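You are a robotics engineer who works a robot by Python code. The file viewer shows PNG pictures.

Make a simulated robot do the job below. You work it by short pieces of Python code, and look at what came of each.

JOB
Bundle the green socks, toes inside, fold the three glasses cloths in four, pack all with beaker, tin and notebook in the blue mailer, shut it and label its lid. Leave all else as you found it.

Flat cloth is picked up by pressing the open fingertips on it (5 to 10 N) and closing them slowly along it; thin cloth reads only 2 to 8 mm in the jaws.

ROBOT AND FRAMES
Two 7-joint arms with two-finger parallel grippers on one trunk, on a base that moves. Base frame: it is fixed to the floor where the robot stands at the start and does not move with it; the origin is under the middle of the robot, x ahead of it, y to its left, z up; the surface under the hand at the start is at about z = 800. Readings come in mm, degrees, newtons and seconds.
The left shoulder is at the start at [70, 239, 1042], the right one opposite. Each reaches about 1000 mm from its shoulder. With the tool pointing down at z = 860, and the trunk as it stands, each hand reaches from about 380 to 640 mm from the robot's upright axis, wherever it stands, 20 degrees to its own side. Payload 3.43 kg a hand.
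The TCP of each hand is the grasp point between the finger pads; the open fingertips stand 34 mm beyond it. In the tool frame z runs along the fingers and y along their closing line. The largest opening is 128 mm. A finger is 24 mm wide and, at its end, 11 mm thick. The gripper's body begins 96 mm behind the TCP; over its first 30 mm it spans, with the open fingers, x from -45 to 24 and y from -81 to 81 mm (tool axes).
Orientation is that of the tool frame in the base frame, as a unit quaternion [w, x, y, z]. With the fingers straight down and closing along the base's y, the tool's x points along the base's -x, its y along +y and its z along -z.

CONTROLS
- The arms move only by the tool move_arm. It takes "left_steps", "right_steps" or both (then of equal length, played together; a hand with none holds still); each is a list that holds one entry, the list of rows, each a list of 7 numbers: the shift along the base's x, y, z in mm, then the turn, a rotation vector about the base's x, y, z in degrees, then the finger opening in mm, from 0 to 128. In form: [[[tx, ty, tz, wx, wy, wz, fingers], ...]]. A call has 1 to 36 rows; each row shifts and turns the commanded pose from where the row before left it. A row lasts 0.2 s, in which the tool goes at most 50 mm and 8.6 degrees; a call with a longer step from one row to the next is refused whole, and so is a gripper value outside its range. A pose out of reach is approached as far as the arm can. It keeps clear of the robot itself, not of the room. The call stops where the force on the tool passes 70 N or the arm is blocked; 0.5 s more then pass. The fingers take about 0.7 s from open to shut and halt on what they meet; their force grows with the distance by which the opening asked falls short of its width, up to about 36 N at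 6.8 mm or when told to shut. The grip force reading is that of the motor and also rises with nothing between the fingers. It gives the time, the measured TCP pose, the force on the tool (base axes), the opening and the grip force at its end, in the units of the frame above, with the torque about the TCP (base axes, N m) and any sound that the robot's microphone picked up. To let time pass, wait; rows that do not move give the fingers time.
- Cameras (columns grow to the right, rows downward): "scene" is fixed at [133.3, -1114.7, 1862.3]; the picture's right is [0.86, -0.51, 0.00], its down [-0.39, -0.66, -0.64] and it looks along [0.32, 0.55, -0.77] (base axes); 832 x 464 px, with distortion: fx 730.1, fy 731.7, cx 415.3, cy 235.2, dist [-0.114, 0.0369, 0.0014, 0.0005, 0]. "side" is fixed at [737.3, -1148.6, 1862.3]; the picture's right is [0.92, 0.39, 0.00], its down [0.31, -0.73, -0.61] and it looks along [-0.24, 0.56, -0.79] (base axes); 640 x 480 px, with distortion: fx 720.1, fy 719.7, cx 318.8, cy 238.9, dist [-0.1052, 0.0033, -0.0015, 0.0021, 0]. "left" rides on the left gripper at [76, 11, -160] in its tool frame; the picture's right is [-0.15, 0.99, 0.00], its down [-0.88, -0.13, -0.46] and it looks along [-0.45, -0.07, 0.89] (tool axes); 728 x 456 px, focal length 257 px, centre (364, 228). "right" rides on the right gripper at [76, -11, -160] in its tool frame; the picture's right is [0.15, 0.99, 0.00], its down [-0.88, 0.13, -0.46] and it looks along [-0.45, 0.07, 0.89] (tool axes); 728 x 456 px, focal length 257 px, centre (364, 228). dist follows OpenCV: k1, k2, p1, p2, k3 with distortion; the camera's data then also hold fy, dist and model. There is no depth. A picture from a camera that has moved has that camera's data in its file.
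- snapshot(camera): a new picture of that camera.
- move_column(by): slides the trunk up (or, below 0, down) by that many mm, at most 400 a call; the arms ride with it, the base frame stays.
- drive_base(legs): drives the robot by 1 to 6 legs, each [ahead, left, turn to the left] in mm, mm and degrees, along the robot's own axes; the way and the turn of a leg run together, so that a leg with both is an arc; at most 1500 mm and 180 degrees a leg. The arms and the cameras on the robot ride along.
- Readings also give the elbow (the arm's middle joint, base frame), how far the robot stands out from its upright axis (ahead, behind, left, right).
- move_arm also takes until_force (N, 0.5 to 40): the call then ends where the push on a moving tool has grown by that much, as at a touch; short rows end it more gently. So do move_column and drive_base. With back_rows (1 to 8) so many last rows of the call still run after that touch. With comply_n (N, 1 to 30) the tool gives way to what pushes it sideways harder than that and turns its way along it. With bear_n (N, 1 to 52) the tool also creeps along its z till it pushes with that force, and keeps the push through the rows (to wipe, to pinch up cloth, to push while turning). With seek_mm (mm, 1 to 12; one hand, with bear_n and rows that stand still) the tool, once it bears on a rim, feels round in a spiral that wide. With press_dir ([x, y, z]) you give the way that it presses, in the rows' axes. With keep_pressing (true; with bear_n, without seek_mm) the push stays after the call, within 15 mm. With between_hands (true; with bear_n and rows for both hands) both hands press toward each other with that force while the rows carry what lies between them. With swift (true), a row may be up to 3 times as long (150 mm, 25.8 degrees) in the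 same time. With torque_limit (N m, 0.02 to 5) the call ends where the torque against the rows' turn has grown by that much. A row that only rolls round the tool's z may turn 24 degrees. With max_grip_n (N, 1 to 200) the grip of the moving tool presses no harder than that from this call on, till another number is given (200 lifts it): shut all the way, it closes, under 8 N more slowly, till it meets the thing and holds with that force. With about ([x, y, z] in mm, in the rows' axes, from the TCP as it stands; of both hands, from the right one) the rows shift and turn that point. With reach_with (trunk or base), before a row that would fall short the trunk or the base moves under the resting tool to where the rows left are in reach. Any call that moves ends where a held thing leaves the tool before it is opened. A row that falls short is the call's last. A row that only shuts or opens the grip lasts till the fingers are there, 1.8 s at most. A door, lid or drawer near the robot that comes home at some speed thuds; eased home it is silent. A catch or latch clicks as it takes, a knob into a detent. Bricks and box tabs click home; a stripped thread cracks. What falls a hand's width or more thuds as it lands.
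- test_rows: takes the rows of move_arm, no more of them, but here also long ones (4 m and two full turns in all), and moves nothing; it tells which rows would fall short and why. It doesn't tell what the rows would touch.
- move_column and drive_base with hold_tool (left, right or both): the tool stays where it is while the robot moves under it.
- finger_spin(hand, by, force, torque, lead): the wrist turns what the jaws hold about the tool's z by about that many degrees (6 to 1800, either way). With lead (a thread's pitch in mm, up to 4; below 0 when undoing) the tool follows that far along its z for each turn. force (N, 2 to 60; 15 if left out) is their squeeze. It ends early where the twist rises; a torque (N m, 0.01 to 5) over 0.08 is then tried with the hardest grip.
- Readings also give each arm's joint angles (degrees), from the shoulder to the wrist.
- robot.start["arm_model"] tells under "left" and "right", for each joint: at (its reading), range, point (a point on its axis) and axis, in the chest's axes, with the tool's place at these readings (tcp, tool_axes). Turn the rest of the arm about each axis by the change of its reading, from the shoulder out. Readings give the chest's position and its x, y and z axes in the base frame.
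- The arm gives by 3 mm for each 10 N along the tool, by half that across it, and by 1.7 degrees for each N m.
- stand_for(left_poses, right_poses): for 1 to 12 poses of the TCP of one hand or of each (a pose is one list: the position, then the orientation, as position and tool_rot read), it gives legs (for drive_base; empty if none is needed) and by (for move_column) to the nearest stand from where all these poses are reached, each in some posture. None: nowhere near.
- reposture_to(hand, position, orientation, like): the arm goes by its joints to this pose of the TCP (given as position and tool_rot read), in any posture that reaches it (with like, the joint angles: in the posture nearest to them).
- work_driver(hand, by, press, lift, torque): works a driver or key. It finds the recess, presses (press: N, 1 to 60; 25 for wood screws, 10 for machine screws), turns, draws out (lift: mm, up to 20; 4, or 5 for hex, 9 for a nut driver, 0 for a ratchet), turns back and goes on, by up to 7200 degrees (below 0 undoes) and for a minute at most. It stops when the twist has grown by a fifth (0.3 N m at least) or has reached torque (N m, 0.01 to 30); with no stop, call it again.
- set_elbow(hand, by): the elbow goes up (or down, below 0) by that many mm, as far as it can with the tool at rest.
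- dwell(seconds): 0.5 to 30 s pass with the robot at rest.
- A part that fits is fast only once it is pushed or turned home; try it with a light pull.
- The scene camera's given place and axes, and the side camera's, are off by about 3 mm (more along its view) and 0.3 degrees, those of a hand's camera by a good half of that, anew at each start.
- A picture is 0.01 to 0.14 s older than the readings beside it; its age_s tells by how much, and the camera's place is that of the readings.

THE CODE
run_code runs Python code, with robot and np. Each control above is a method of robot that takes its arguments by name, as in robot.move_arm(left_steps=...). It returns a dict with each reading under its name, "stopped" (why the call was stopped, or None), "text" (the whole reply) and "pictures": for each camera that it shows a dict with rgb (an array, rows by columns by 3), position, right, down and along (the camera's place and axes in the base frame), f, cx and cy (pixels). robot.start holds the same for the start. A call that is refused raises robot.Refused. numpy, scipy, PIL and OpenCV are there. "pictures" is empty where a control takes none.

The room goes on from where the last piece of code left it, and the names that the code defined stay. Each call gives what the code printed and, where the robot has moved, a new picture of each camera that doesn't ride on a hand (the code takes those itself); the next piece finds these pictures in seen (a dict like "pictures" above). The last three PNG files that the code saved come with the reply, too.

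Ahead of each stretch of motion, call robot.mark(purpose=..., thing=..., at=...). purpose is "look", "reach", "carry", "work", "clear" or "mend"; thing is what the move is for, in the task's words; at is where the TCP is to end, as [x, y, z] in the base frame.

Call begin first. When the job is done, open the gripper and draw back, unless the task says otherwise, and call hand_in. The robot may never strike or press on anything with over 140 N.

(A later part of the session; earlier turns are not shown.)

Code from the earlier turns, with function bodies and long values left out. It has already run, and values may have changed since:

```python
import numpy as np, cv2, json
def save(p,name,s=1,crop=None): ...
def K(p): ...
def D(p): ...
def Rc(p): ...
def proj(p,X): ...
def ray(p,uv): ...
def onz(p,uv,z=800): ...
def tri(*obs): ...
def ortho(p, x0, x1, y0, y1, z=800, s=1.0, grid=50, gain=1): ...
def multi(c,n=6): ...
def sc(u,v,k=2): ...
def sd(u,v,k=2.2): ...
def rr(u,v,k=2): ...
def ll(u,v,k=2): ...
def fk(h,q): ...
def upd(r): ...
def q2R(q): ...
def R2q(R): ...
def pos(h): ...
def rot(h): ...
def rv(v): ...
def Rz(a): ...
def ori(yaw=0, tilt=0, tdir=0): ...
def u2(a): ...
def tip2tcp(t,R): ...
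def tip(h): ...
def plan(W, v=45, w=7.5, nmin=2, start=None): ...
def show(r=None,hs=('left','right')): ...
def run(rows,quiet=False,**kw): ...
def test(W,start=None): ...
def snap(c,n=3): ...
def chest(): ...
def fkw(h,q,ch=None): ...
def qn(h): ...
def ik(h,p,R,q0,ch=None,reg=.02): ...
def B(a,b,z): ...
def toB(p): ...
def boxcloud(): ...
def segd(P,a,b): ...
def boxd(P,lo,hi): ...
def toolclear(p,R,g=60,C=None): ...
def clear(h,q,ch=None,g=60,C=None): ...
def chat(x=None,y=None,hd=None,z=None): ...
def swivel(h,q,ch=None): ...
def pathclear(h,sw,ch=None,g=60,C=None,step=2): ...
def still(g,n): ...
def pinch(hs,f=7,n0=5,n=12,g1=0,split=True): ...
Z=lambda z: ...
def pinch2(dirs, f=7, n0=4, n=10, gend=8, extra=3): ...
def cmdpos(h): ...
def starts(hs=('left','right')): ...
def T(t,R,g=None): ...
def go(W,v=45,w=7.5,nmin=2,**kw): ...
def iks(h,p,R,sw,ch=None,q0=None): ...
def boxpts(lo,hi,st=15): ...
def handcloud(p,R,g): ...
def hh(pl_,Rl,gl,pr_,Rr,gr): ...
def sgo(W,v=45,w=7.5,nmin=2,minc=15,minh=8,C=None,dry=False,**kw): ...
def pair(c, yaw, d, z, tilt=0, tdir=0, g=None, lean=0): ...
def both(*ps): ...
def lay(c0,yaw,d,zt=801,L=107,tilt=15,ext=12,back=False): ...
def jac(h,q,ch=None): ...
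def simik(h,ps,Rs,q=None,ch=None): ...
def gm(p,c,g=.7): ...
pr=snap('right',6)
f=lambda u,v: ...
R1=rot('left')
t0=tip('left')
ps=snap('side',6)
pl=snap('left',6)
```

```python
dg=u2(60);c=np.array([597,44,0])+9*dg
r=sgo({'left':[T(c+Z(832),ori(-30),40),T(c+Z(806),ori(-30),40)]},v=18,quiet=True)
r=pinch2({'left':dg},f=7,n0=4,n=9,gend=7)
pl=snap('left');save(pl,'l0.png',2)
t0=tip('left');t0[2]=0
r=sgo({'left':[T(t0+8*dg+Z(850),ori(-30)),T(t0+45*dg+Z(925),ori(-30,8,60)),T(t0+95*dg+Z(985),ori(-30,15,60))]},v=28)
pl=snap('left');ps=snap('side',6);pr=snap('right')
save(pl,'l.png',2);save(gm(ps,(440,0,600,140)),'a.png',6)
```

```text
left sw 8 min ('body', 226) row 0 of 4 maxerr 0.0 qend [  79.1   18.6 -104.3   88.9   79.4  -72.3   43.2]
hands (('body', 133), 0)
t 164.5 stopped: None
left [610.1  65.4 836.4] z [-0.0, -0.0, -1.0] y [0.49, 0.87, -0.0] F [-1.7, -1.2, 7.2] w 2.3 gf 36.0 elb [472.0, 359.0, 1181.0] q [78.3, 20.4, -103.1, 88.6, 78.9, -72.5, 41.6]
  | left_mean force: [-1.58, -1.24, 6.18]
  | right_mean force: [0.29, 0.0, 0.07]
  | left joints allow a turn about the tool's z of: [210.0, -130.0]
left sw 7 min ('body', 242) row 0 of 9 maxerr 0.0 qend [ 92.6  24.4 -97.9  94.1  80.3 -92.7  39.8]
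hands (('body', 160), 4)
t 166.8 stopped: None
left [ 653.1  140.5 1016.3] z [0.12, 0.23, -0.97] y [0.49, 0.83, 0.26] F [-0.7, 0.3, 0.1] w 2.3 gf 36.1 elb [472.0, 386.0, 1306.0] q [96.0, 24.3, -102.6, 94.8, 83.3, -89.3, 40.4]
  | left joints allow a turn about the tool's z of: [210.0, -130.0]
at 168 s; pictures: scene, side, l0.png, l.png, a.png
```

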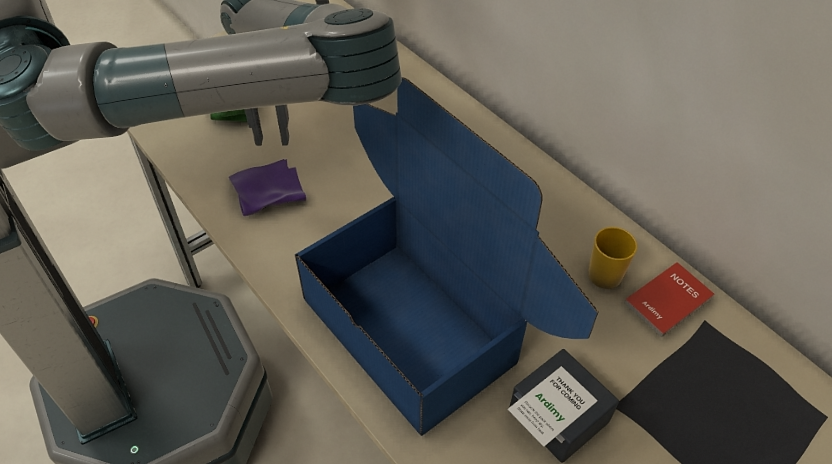

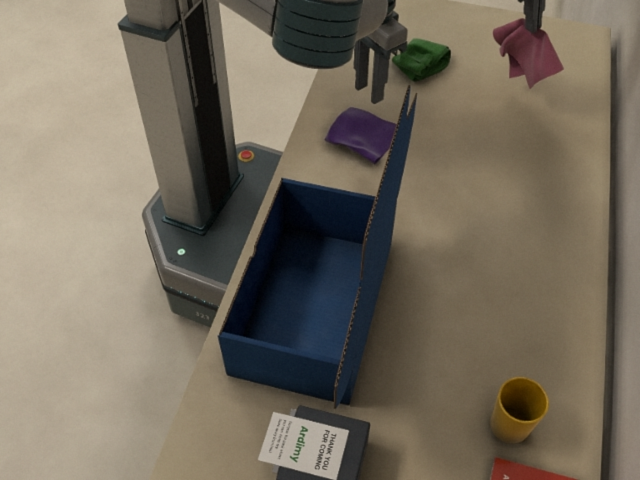

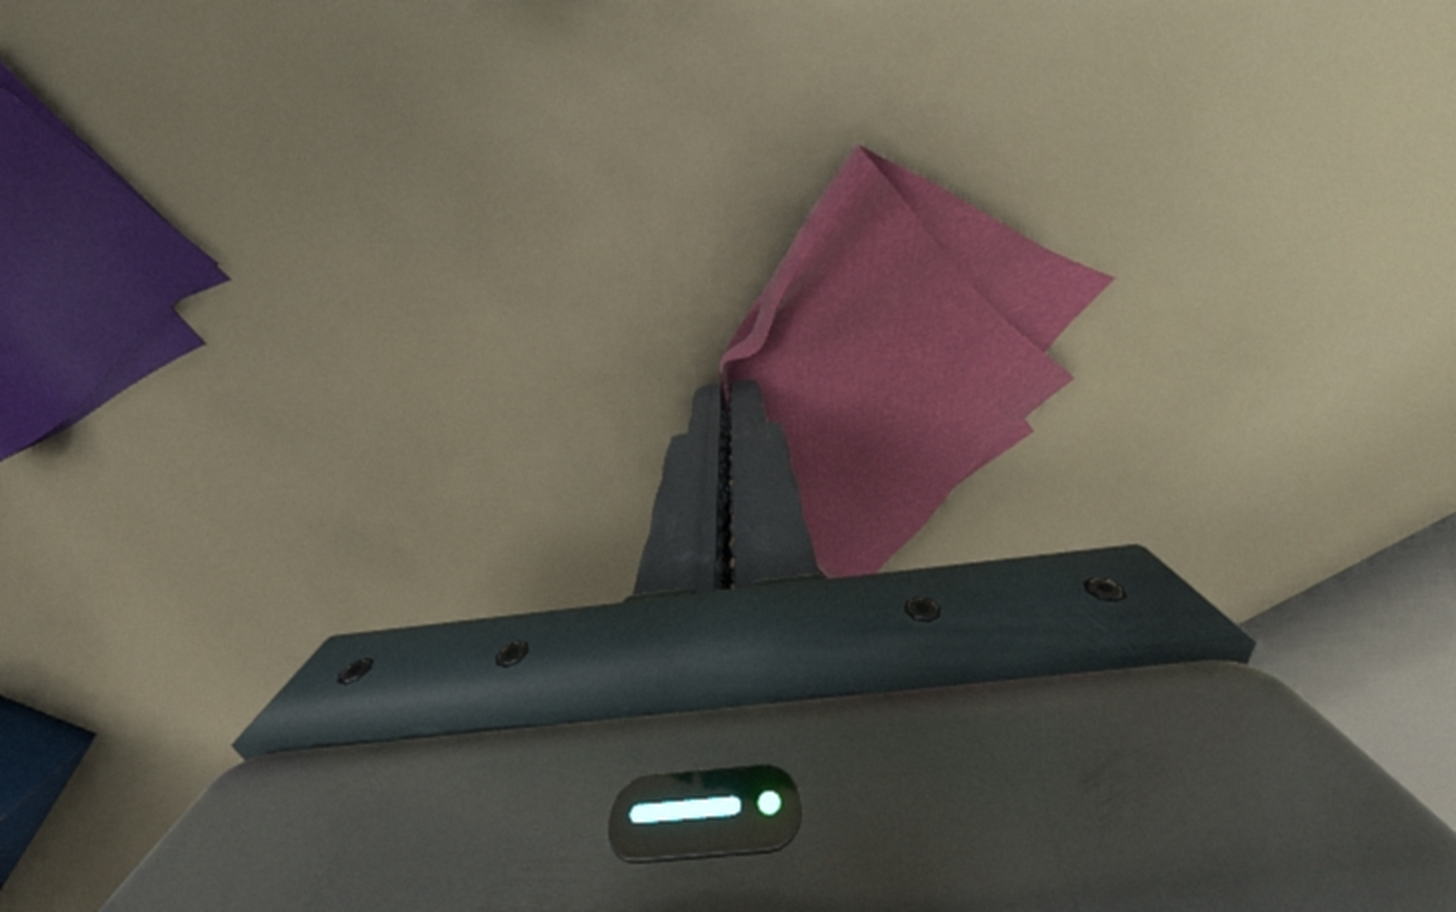

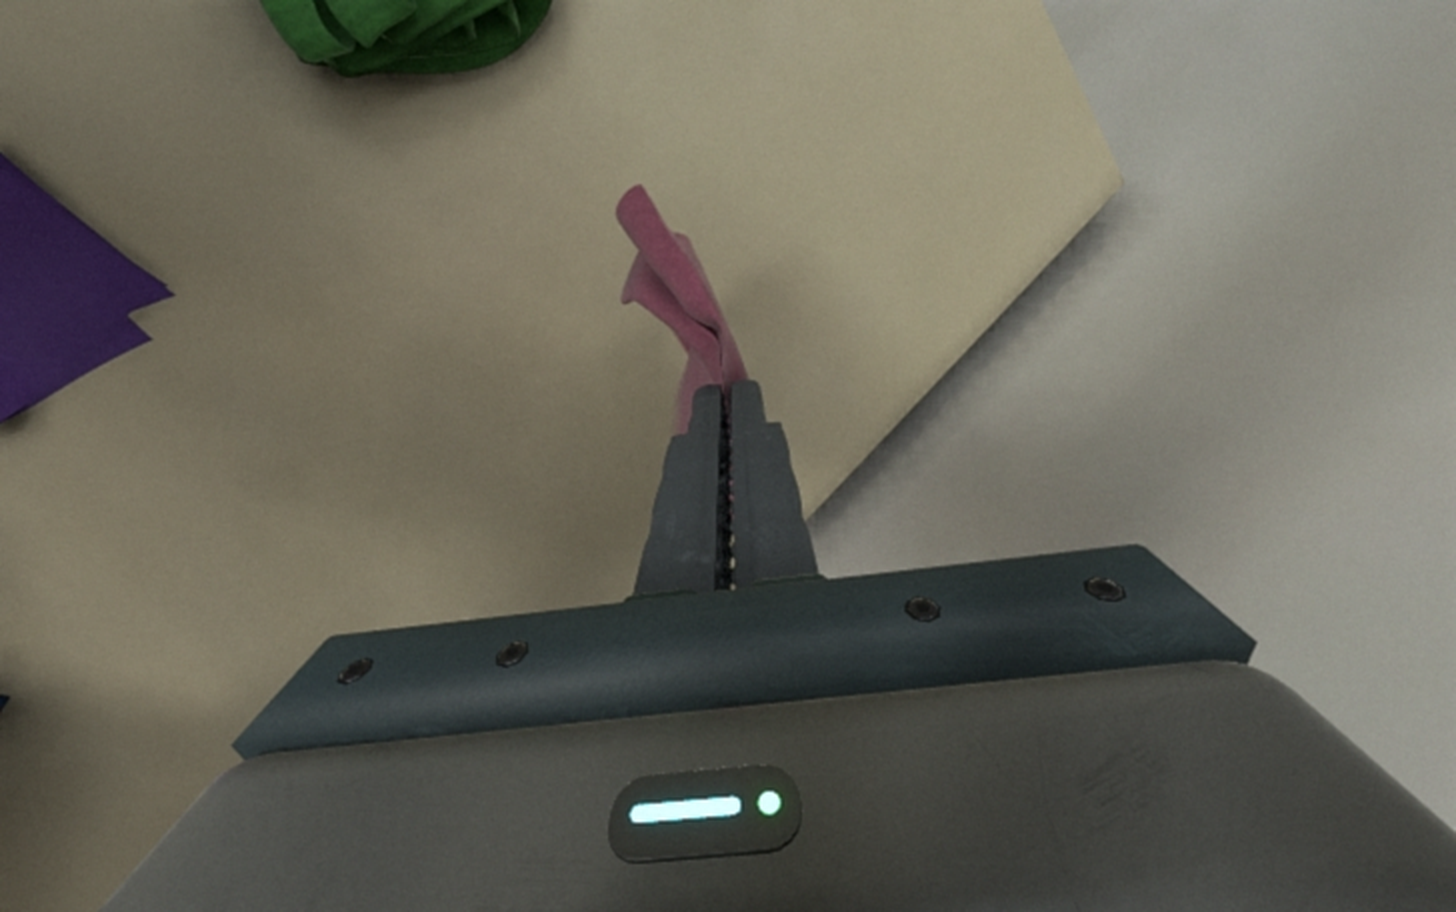

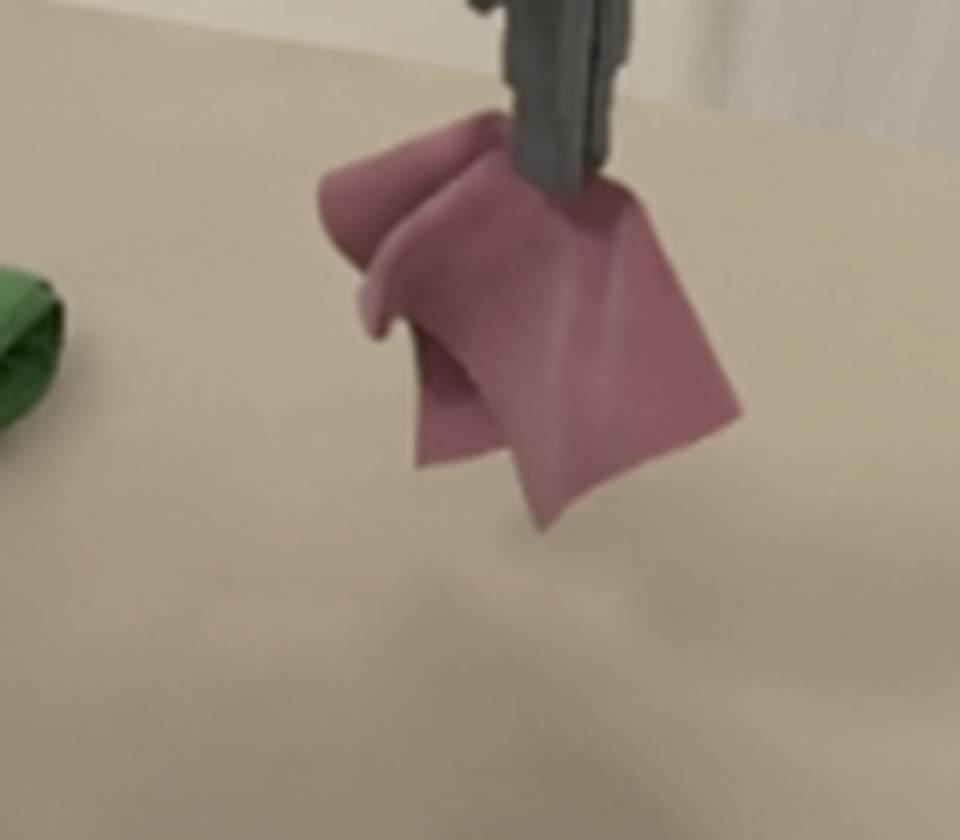

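```python
robot.mark(purpose='mend',thing='pink glasses cloth',at=[590,25,846])
s0=np.array([672,170,0.])
r=sgo({'left':[T(s0-s*dg+Z(801+h),ori(-30,t,60)) for s,h,t in((0,166,25),(35,140,28),(95,80,22),(165,11,12))]},v=26)
pl=snap('left');save(pl,'l0.png',2)
R1=rot('left');t0=tip('left')
r=go({'left':[T(t0-8*dg+[0,0,0],R1,22),T(t0-30*dg+[0,0,0],R1,22)]},v=7,nmin=3,quiet=True)
r=sgo({'left':[T(t0-28*dg+[0,0,40],ori(-30,6,60),22),T([615,120,880],ori(-40),10),T([650,205,860],ori(-45),0)]},v=40,w=8)
pl=snap('left',6);ps=snap('side',6)
save(np.hstack([ortho(pl,520,760,-20,260,z=803,s=3,grid=20,gain=1.4),ortho(ps,520,760,-20,260,z=803,s=3,grid=20,gain=1.4)]),'o.png');save(pl,'l.png',2)
```

```text
left sw 11 min ('body', 159) row 11 of 11 maxerr 0.0 qend [  81.7   10.2 -109.3   90.5   73.8  -79.4   55.3]
hands (('body', 76), 11)
t 170.2 stopped: None
left [585.9  20.6 844.9] z [0.11, 0.18, -0.98] y [0.49, 0.84, 0.21] F [0.7, 0.2, 0.6] w 2.3 gf 35.8 elb [489.0, 290.0, 1191.0] q [80.2, 11.0, -107.1, 91.5, 71.7, -81.4, 55.4]
  | left joints allow a turn about the tool's z of: [230.0, -140.0]
left sw 7 min ('body', 130) row 0 of 9 maxerr 0.0 qend [  82.5   34.3 -100.2   88.6   83.9  -75.6   10.7]
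hands (('body', 45), 0)
t 175.1 stopped: None
left [649.6 204.5 894.4] z [-0.0, -0.01, -1.0] y [0.71, 0.71, -0.01] F [-0.5, -0.2, 0.1] w 0.0 gf 24.7 elb [436.0, 458.0, 1218.0] q [82.7, 34.8, -99.9, 89.6, 84.1, -75.7, 11.1]
  | left joints allow a turn about the tool's z of: [180.0, -160.0]
at 175 s; pictures: scene, side, l0.png, o.png, l.png
```

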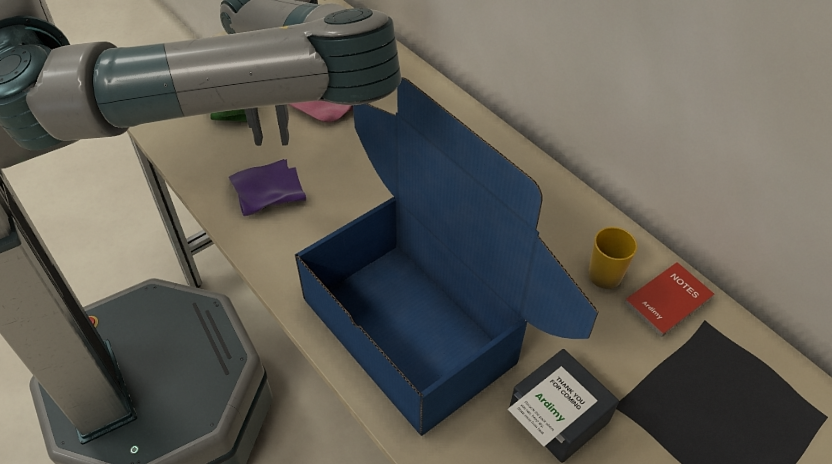

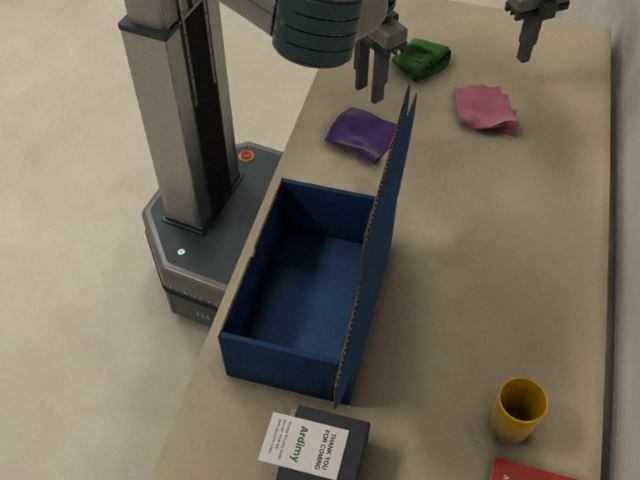

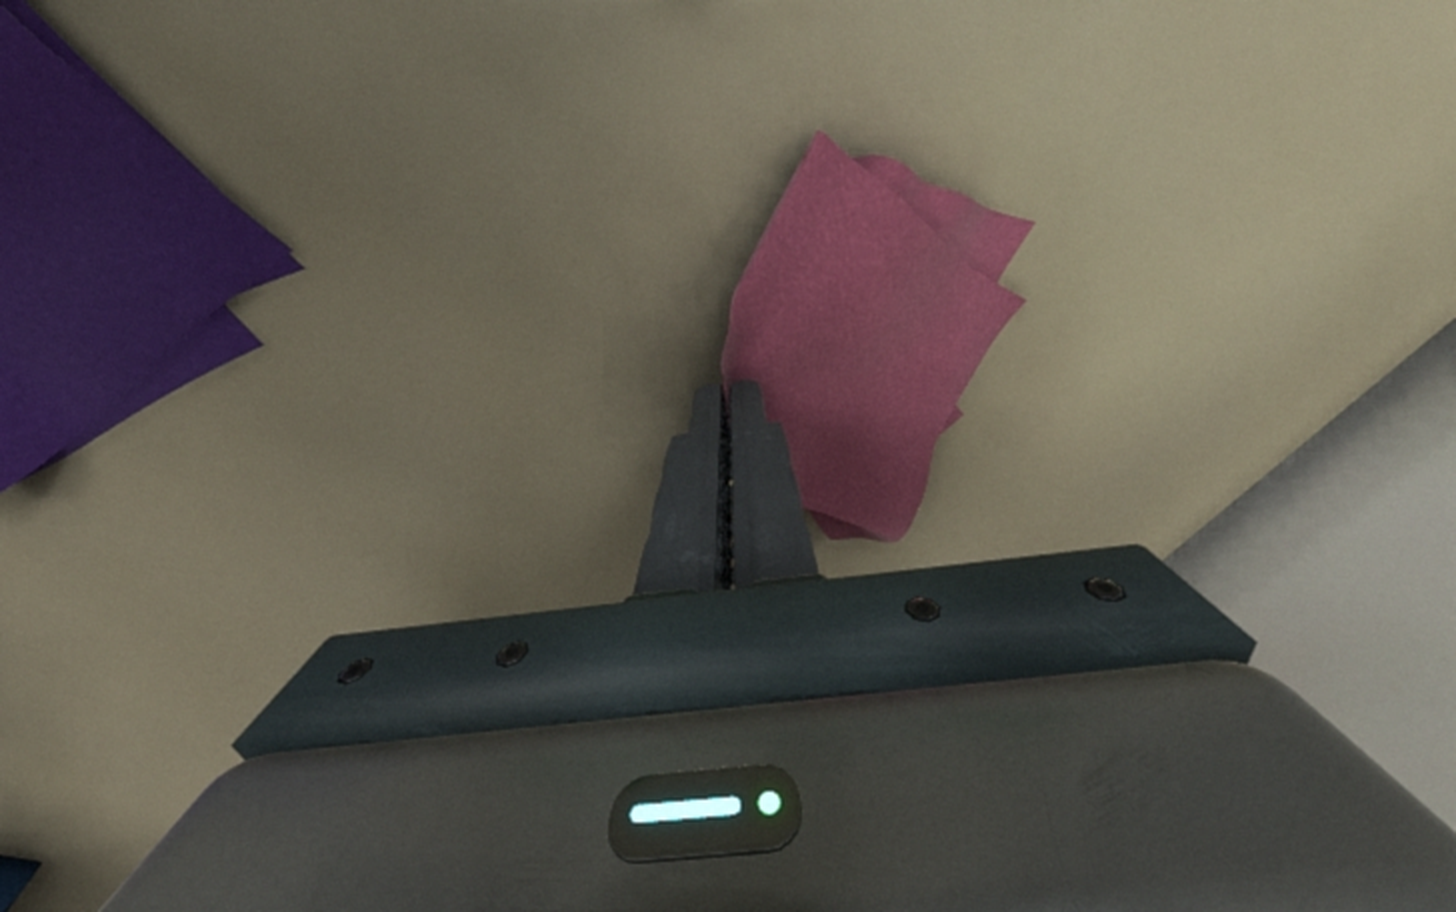

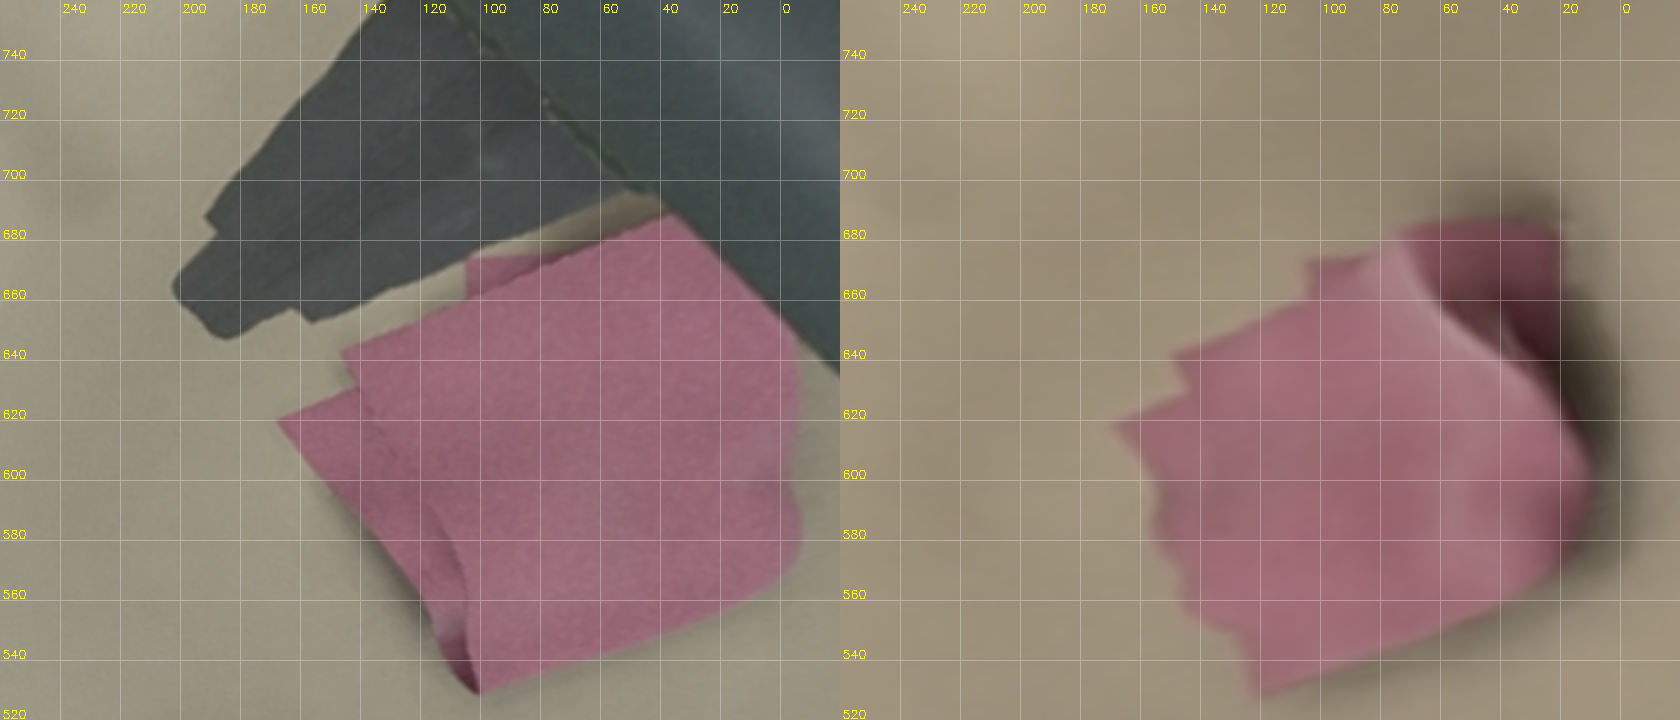

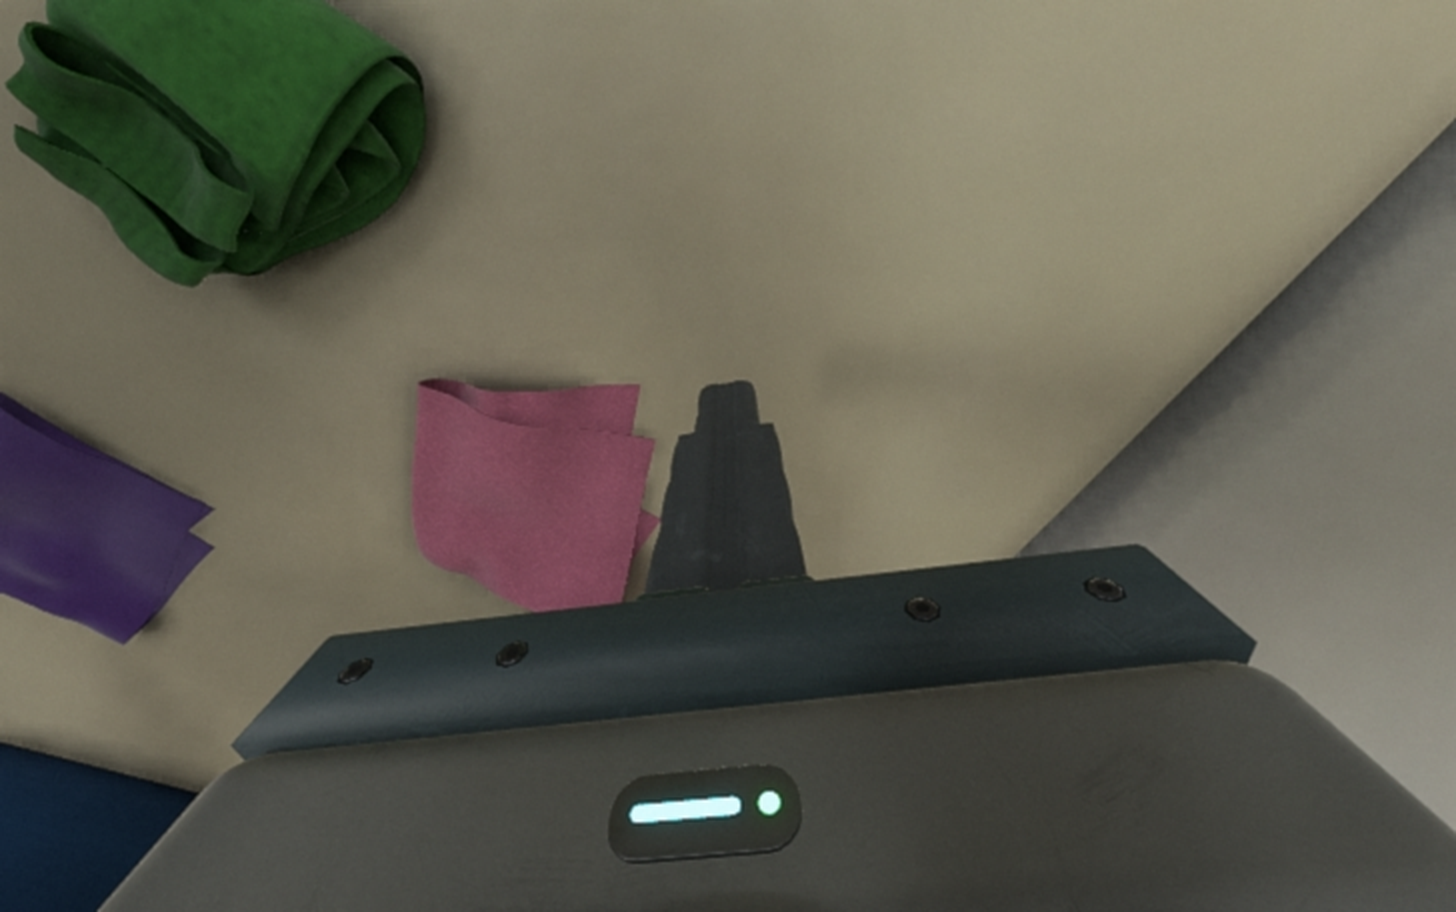

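```python
robot.mark(purpose='mend',thing='pink glasses cloth',at=[655,110,835])
r=sgo({'left':[T([618,172,830],ori(-66),0),T([612,165,805],ori(-69),0)]},v=25,quiet=True)
pl=snap('left');save(pl,'l0.png',2)
d=np.array([45,-55,0.]);n=12
r=run({'left':still(0,4)+[[*map(float,d/n),0,0,0,0] for i in range(n)]},bear_n=3.5)
pl=snap('left',6);ps=snap('side',6)
save(np.hstack([ortho(pl,520,760,-40,240,z=803,s=3,grid=20,gain=1.4),ortho(ps,520,760,-40,240,z=803,s=3,grid=20,gain=1.4)]),'o.png');save(pl,'l.png',2)
```

```text
left sw 7 min ('body', 348) row 5 of 5 maxerr 0.0 qend [  77.7   31.5 -101.7   92.6   78.1  -72.7   -5. ]
hands (('body', 236), 4)
t 180.4 stopped: None
left [657.5 109.8 835.4] z [0.0, 0.0, -1.0] y [0.93, 0.36, 0.0] F [-0.6, 0.3, 2.7] w 0.0 gf 24.5 elb [468.0, 373.0, 1180.0] q [78.1, 22.3, -101.6, 80.6, 81.0, -72.5, -7.9]
  | left joints allow a turn about the tool's z of: [160.0, -180.0]
at 180 s; pictures: scene, side, l0.png, o.png, l.png
```

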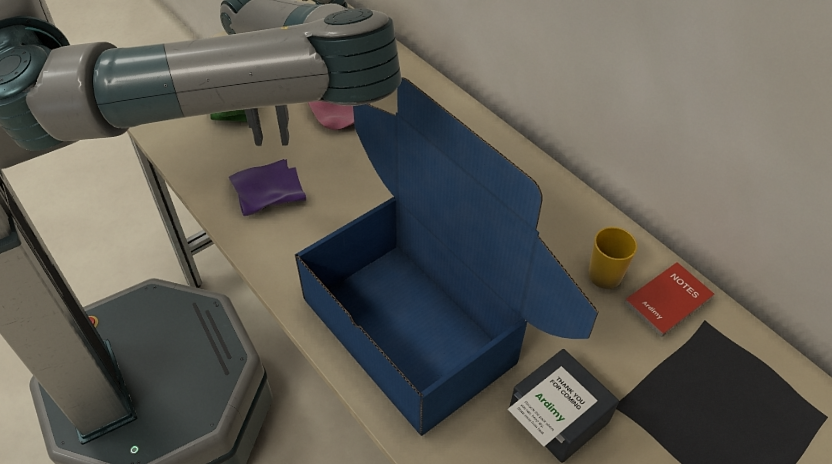

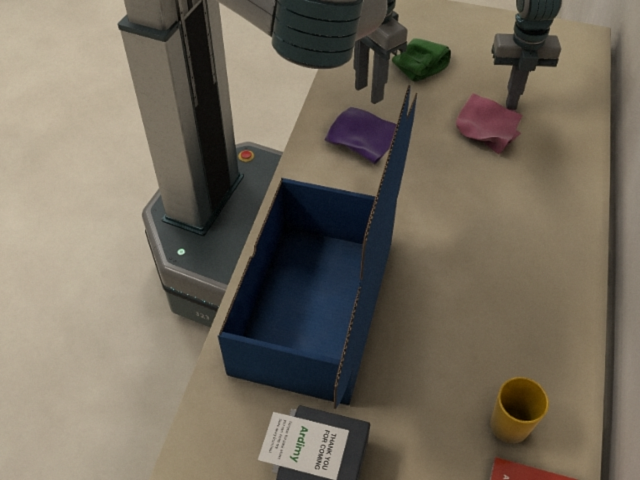

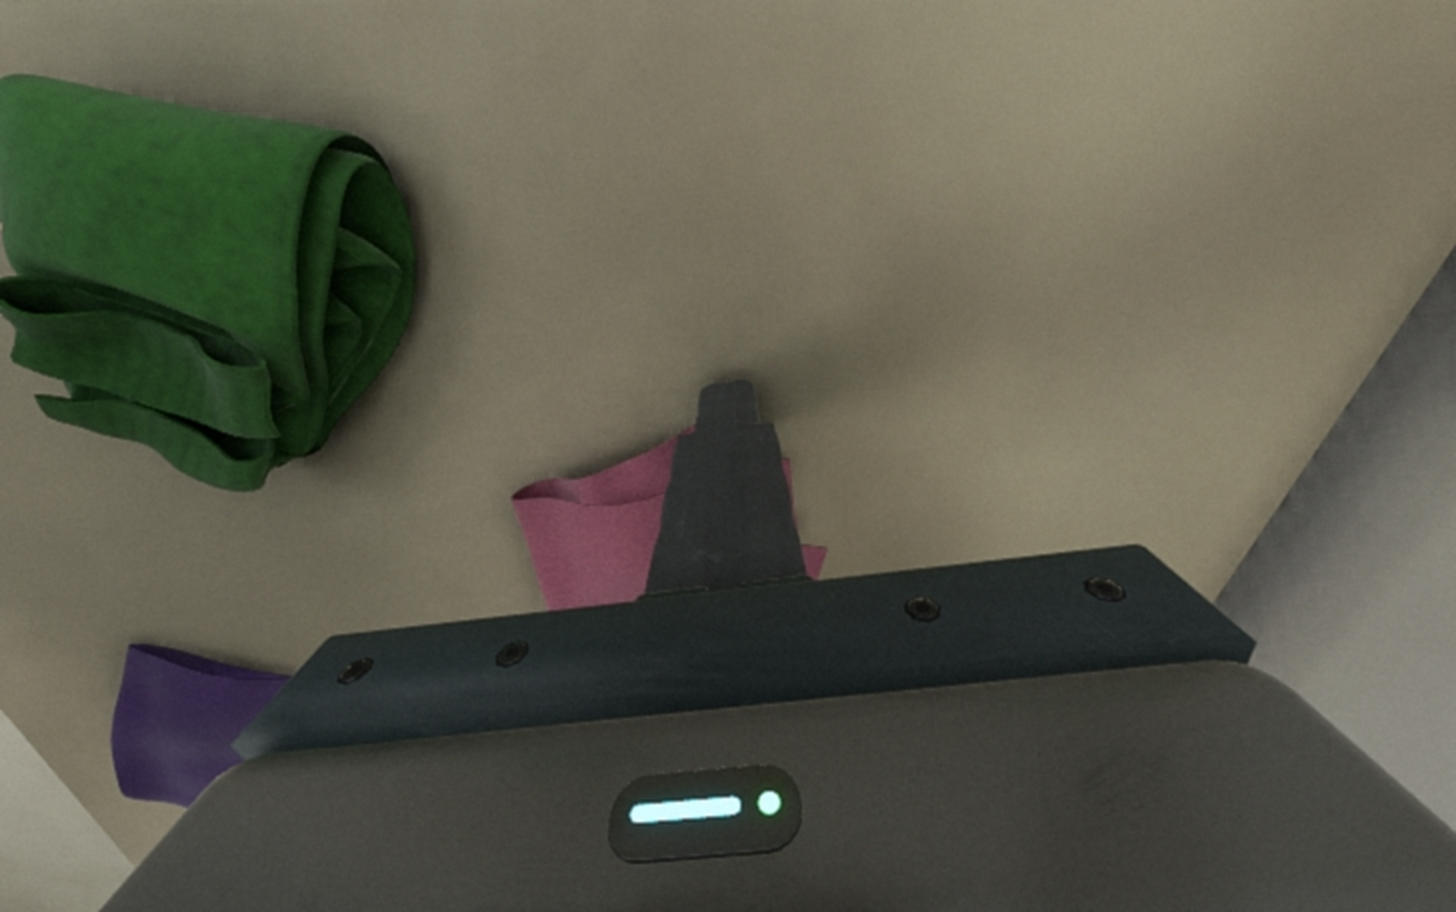

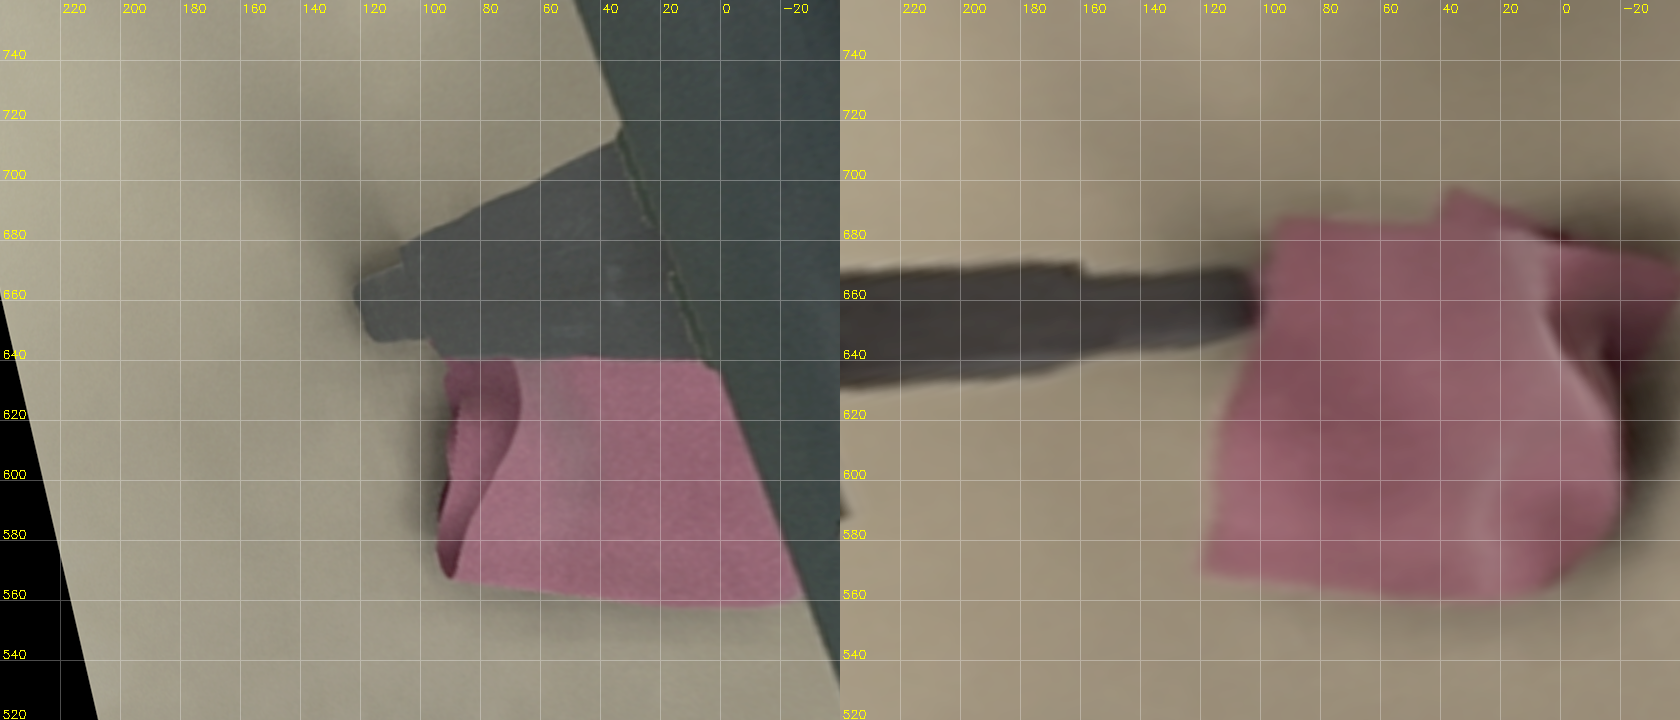

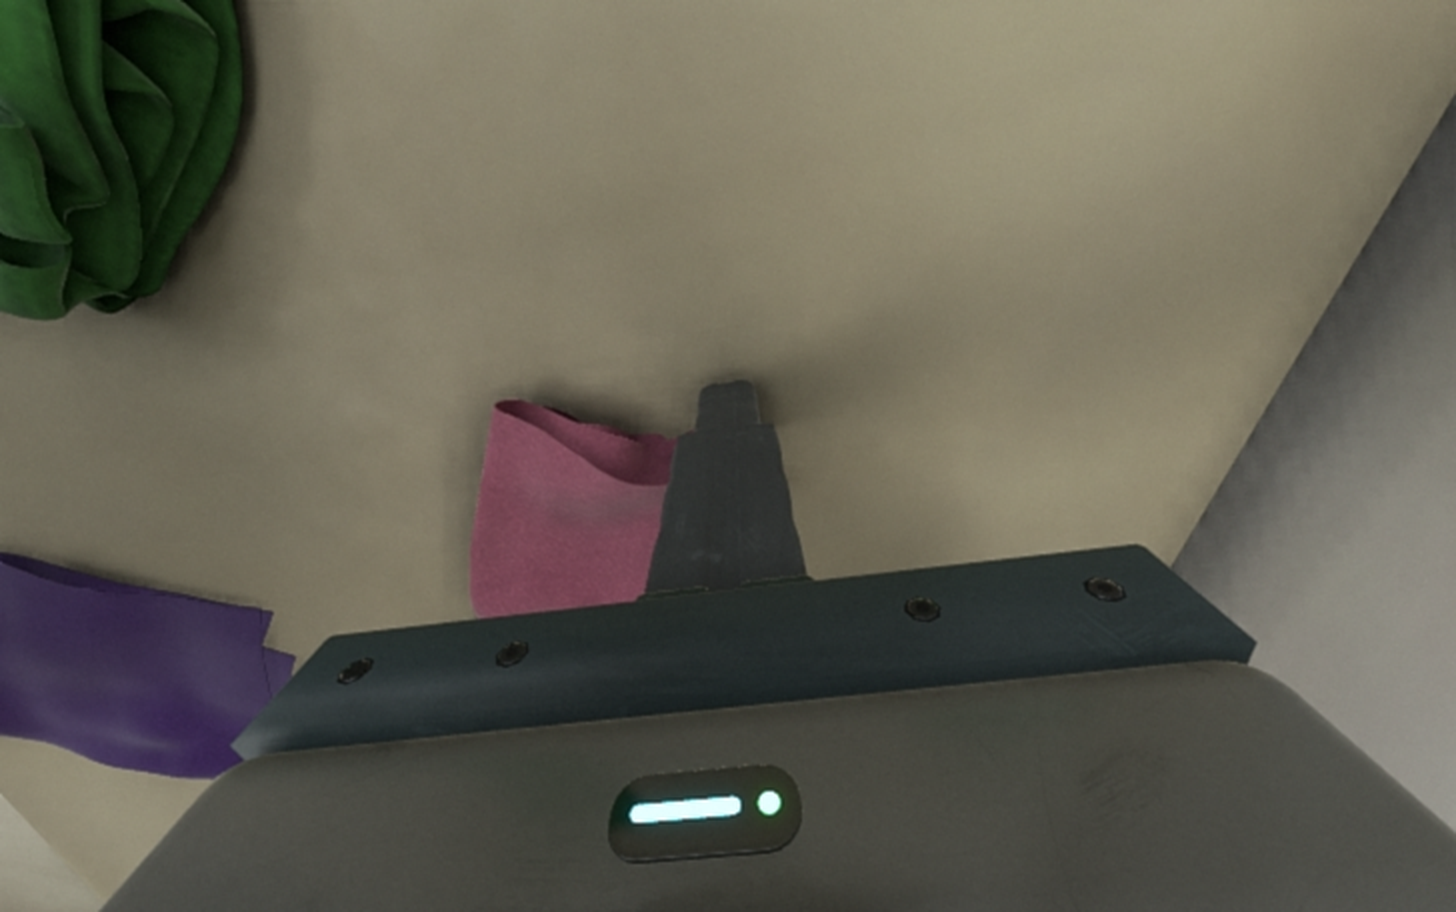

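```python
robot.mark(purpose='mend',thing='pink glasses cloth',at=[683,72,885])
r=sgo({'left':[T([657,114,835],ori(-62),0),T([668,98,858],ori(-25),40),T([683,72,855],ori(17),76)]},v=30,w=8.3)
pl=snap('left',8);ps=snap('side',8)
save(np.hstack([ortho(pl,540,740,-70,150,z=801,s=4,grid=20,gain=1.4),ortho(ps,540,740,-70,150,z=801,s=4,grid=20,gain=1.4)]),'o.png');save(pl,'l.png',2)
```

```text
left sw 7 min ('cam', 274) row 12 of 12 maxerr 0.0 qend [  82.5   16.8 -100.6   74.5   86.2  -75.9   75.9]
hands (('body', 177), 12)
t 183.8 stopped: None
left [682.6  72.5 887.9] z [0.0, 0.0, -1.0] y [-0.29, 0.96, 0.0] F [-0.1, 0.3, 0.6] w 76.0 gf 0.0 elb [480.0, 339.0, 1193.0] q [79.6, 17.7, -95.3, 75.7, 82.0, -79.5, 76.0]
  | left joints allow a turn about the tool's z of: [240.0, -100.0]
at 184 s; pictures: scene, side, o.png, l.png
```

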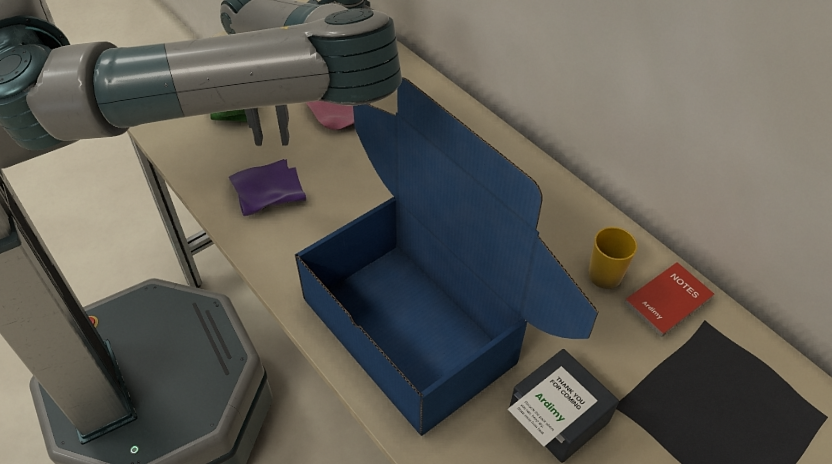

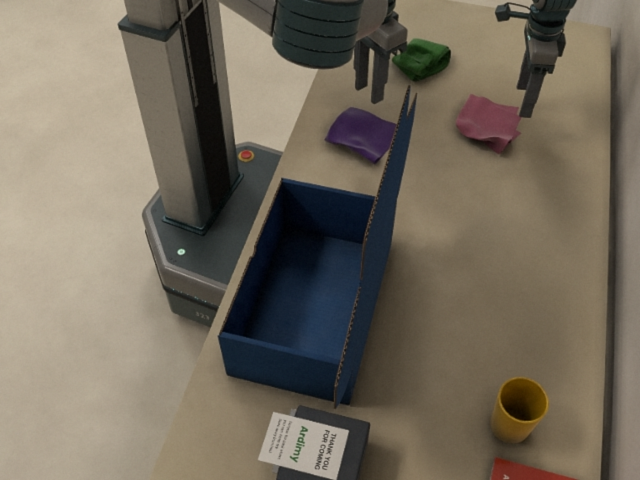

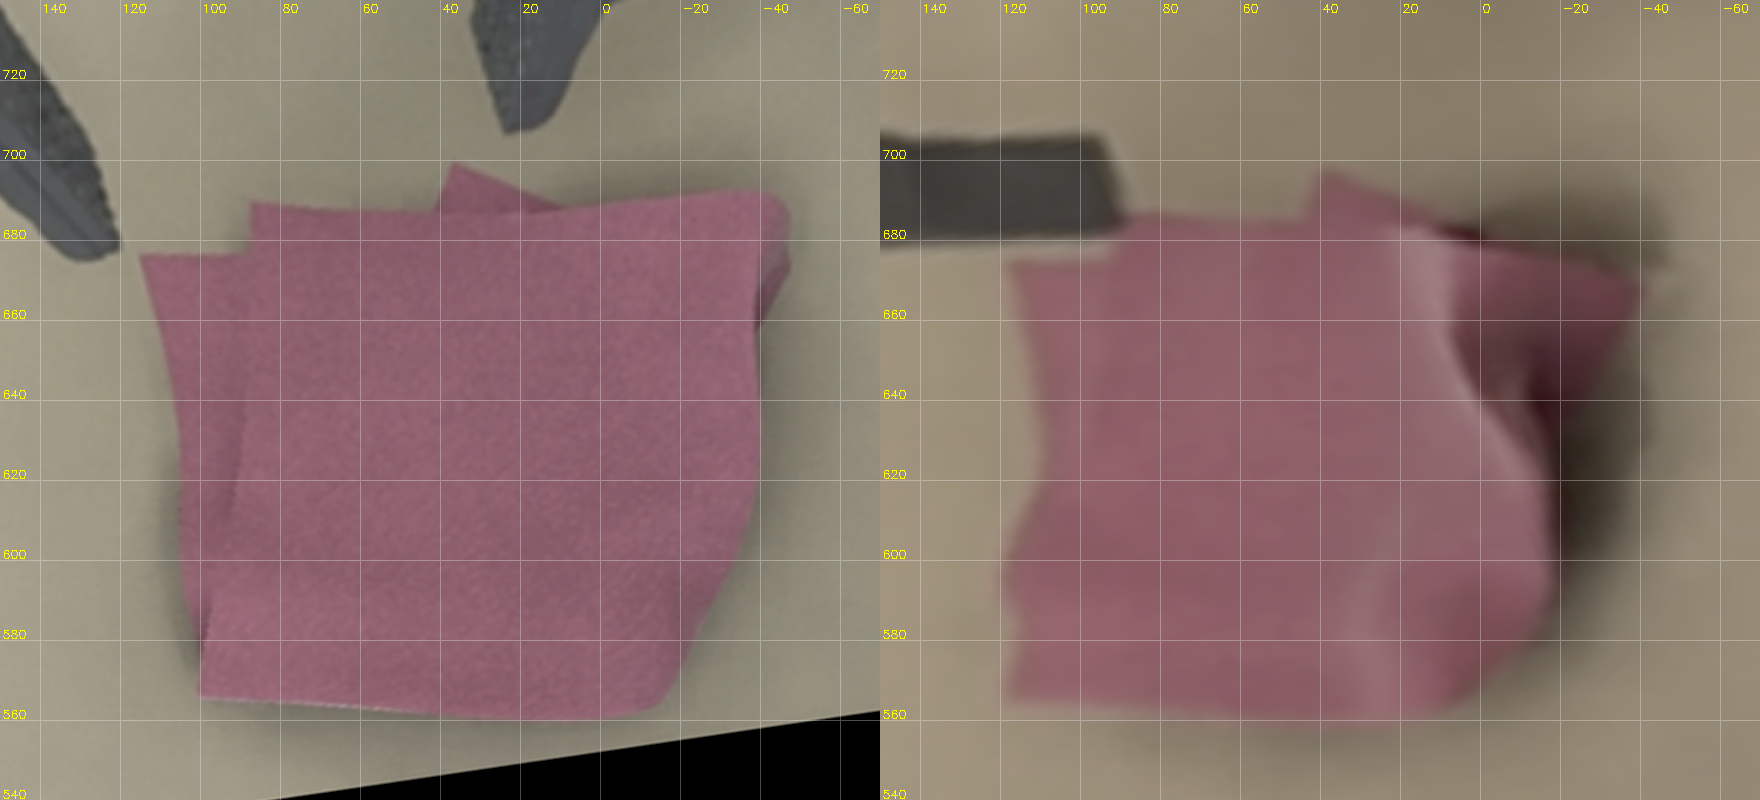

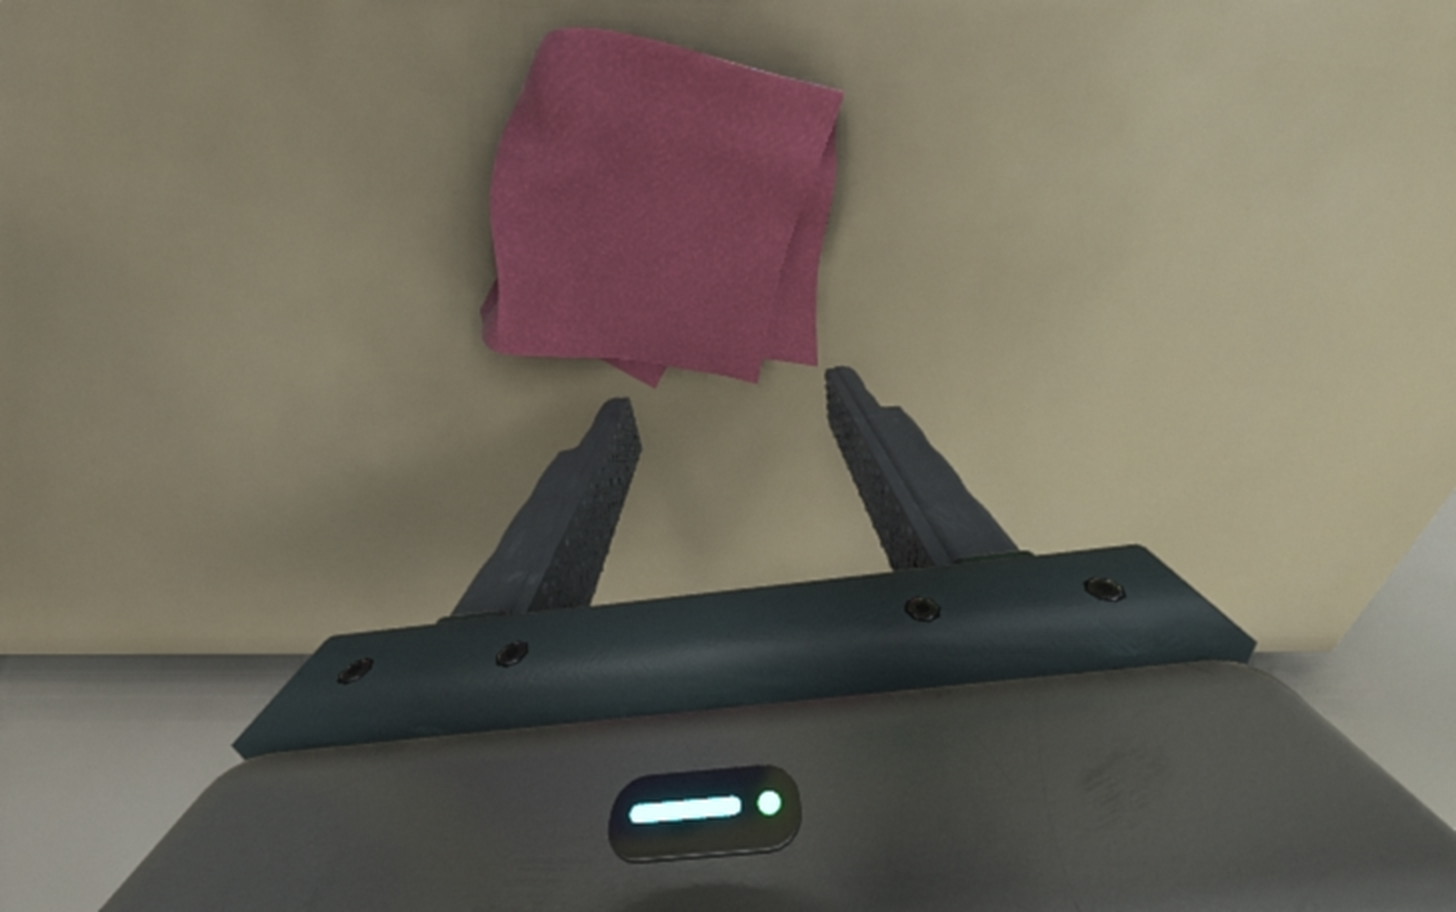

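```python
robot.mark(purpose='mend',thing='pink glasses cloth',at=[691,86,835])
r=sgo({'left':[T([689.5,71,805],ori(16.4),70)]},v=20,quiet=True)
n=14
r=run({'left':still(70,4)+[[1.5/n,15/n,0,0,0,16/n,float(g)] for g in np.linspace(70,20,n+1)[1:]]},bear_n=6)
pl=snap('left',8);ps=snap('side',8)
save(np.hstack([ortho(pl,540,740,-70,150,z=801,s=4,grid=20,gain=1.4),ortho(ps,540,740,-70,150,z=801,s=4,grid=20,gain=1.4)]),'o.png');save(pl,'l.png',2)
```

```text
left sw 2 min ('cam', 274) row 0 of 4 maxerr 0.0 qend [ 75.7  15.2 -96.3  69.   80.3 -75.8  72.2]
hands (('body', 176), 0)
t 189.0 stopped: None
left [691.2  85.5 835.3] z [0.0, 0.0, -1.0] y [-0.53, 0.85, 0.0] F [-0.3, -1.4, 6.9] w 19.3 gf 0.6 elb [474.0, 334.0, 1161.0] q [75.2, 17.1, -95.6, 70.1, 79.7, -75.9, 87.3]
  | left joints allow a turn about the tool's z of: [260.0, -90.0]
at 189 s; pictures: scene, side, o.png, l.png
```

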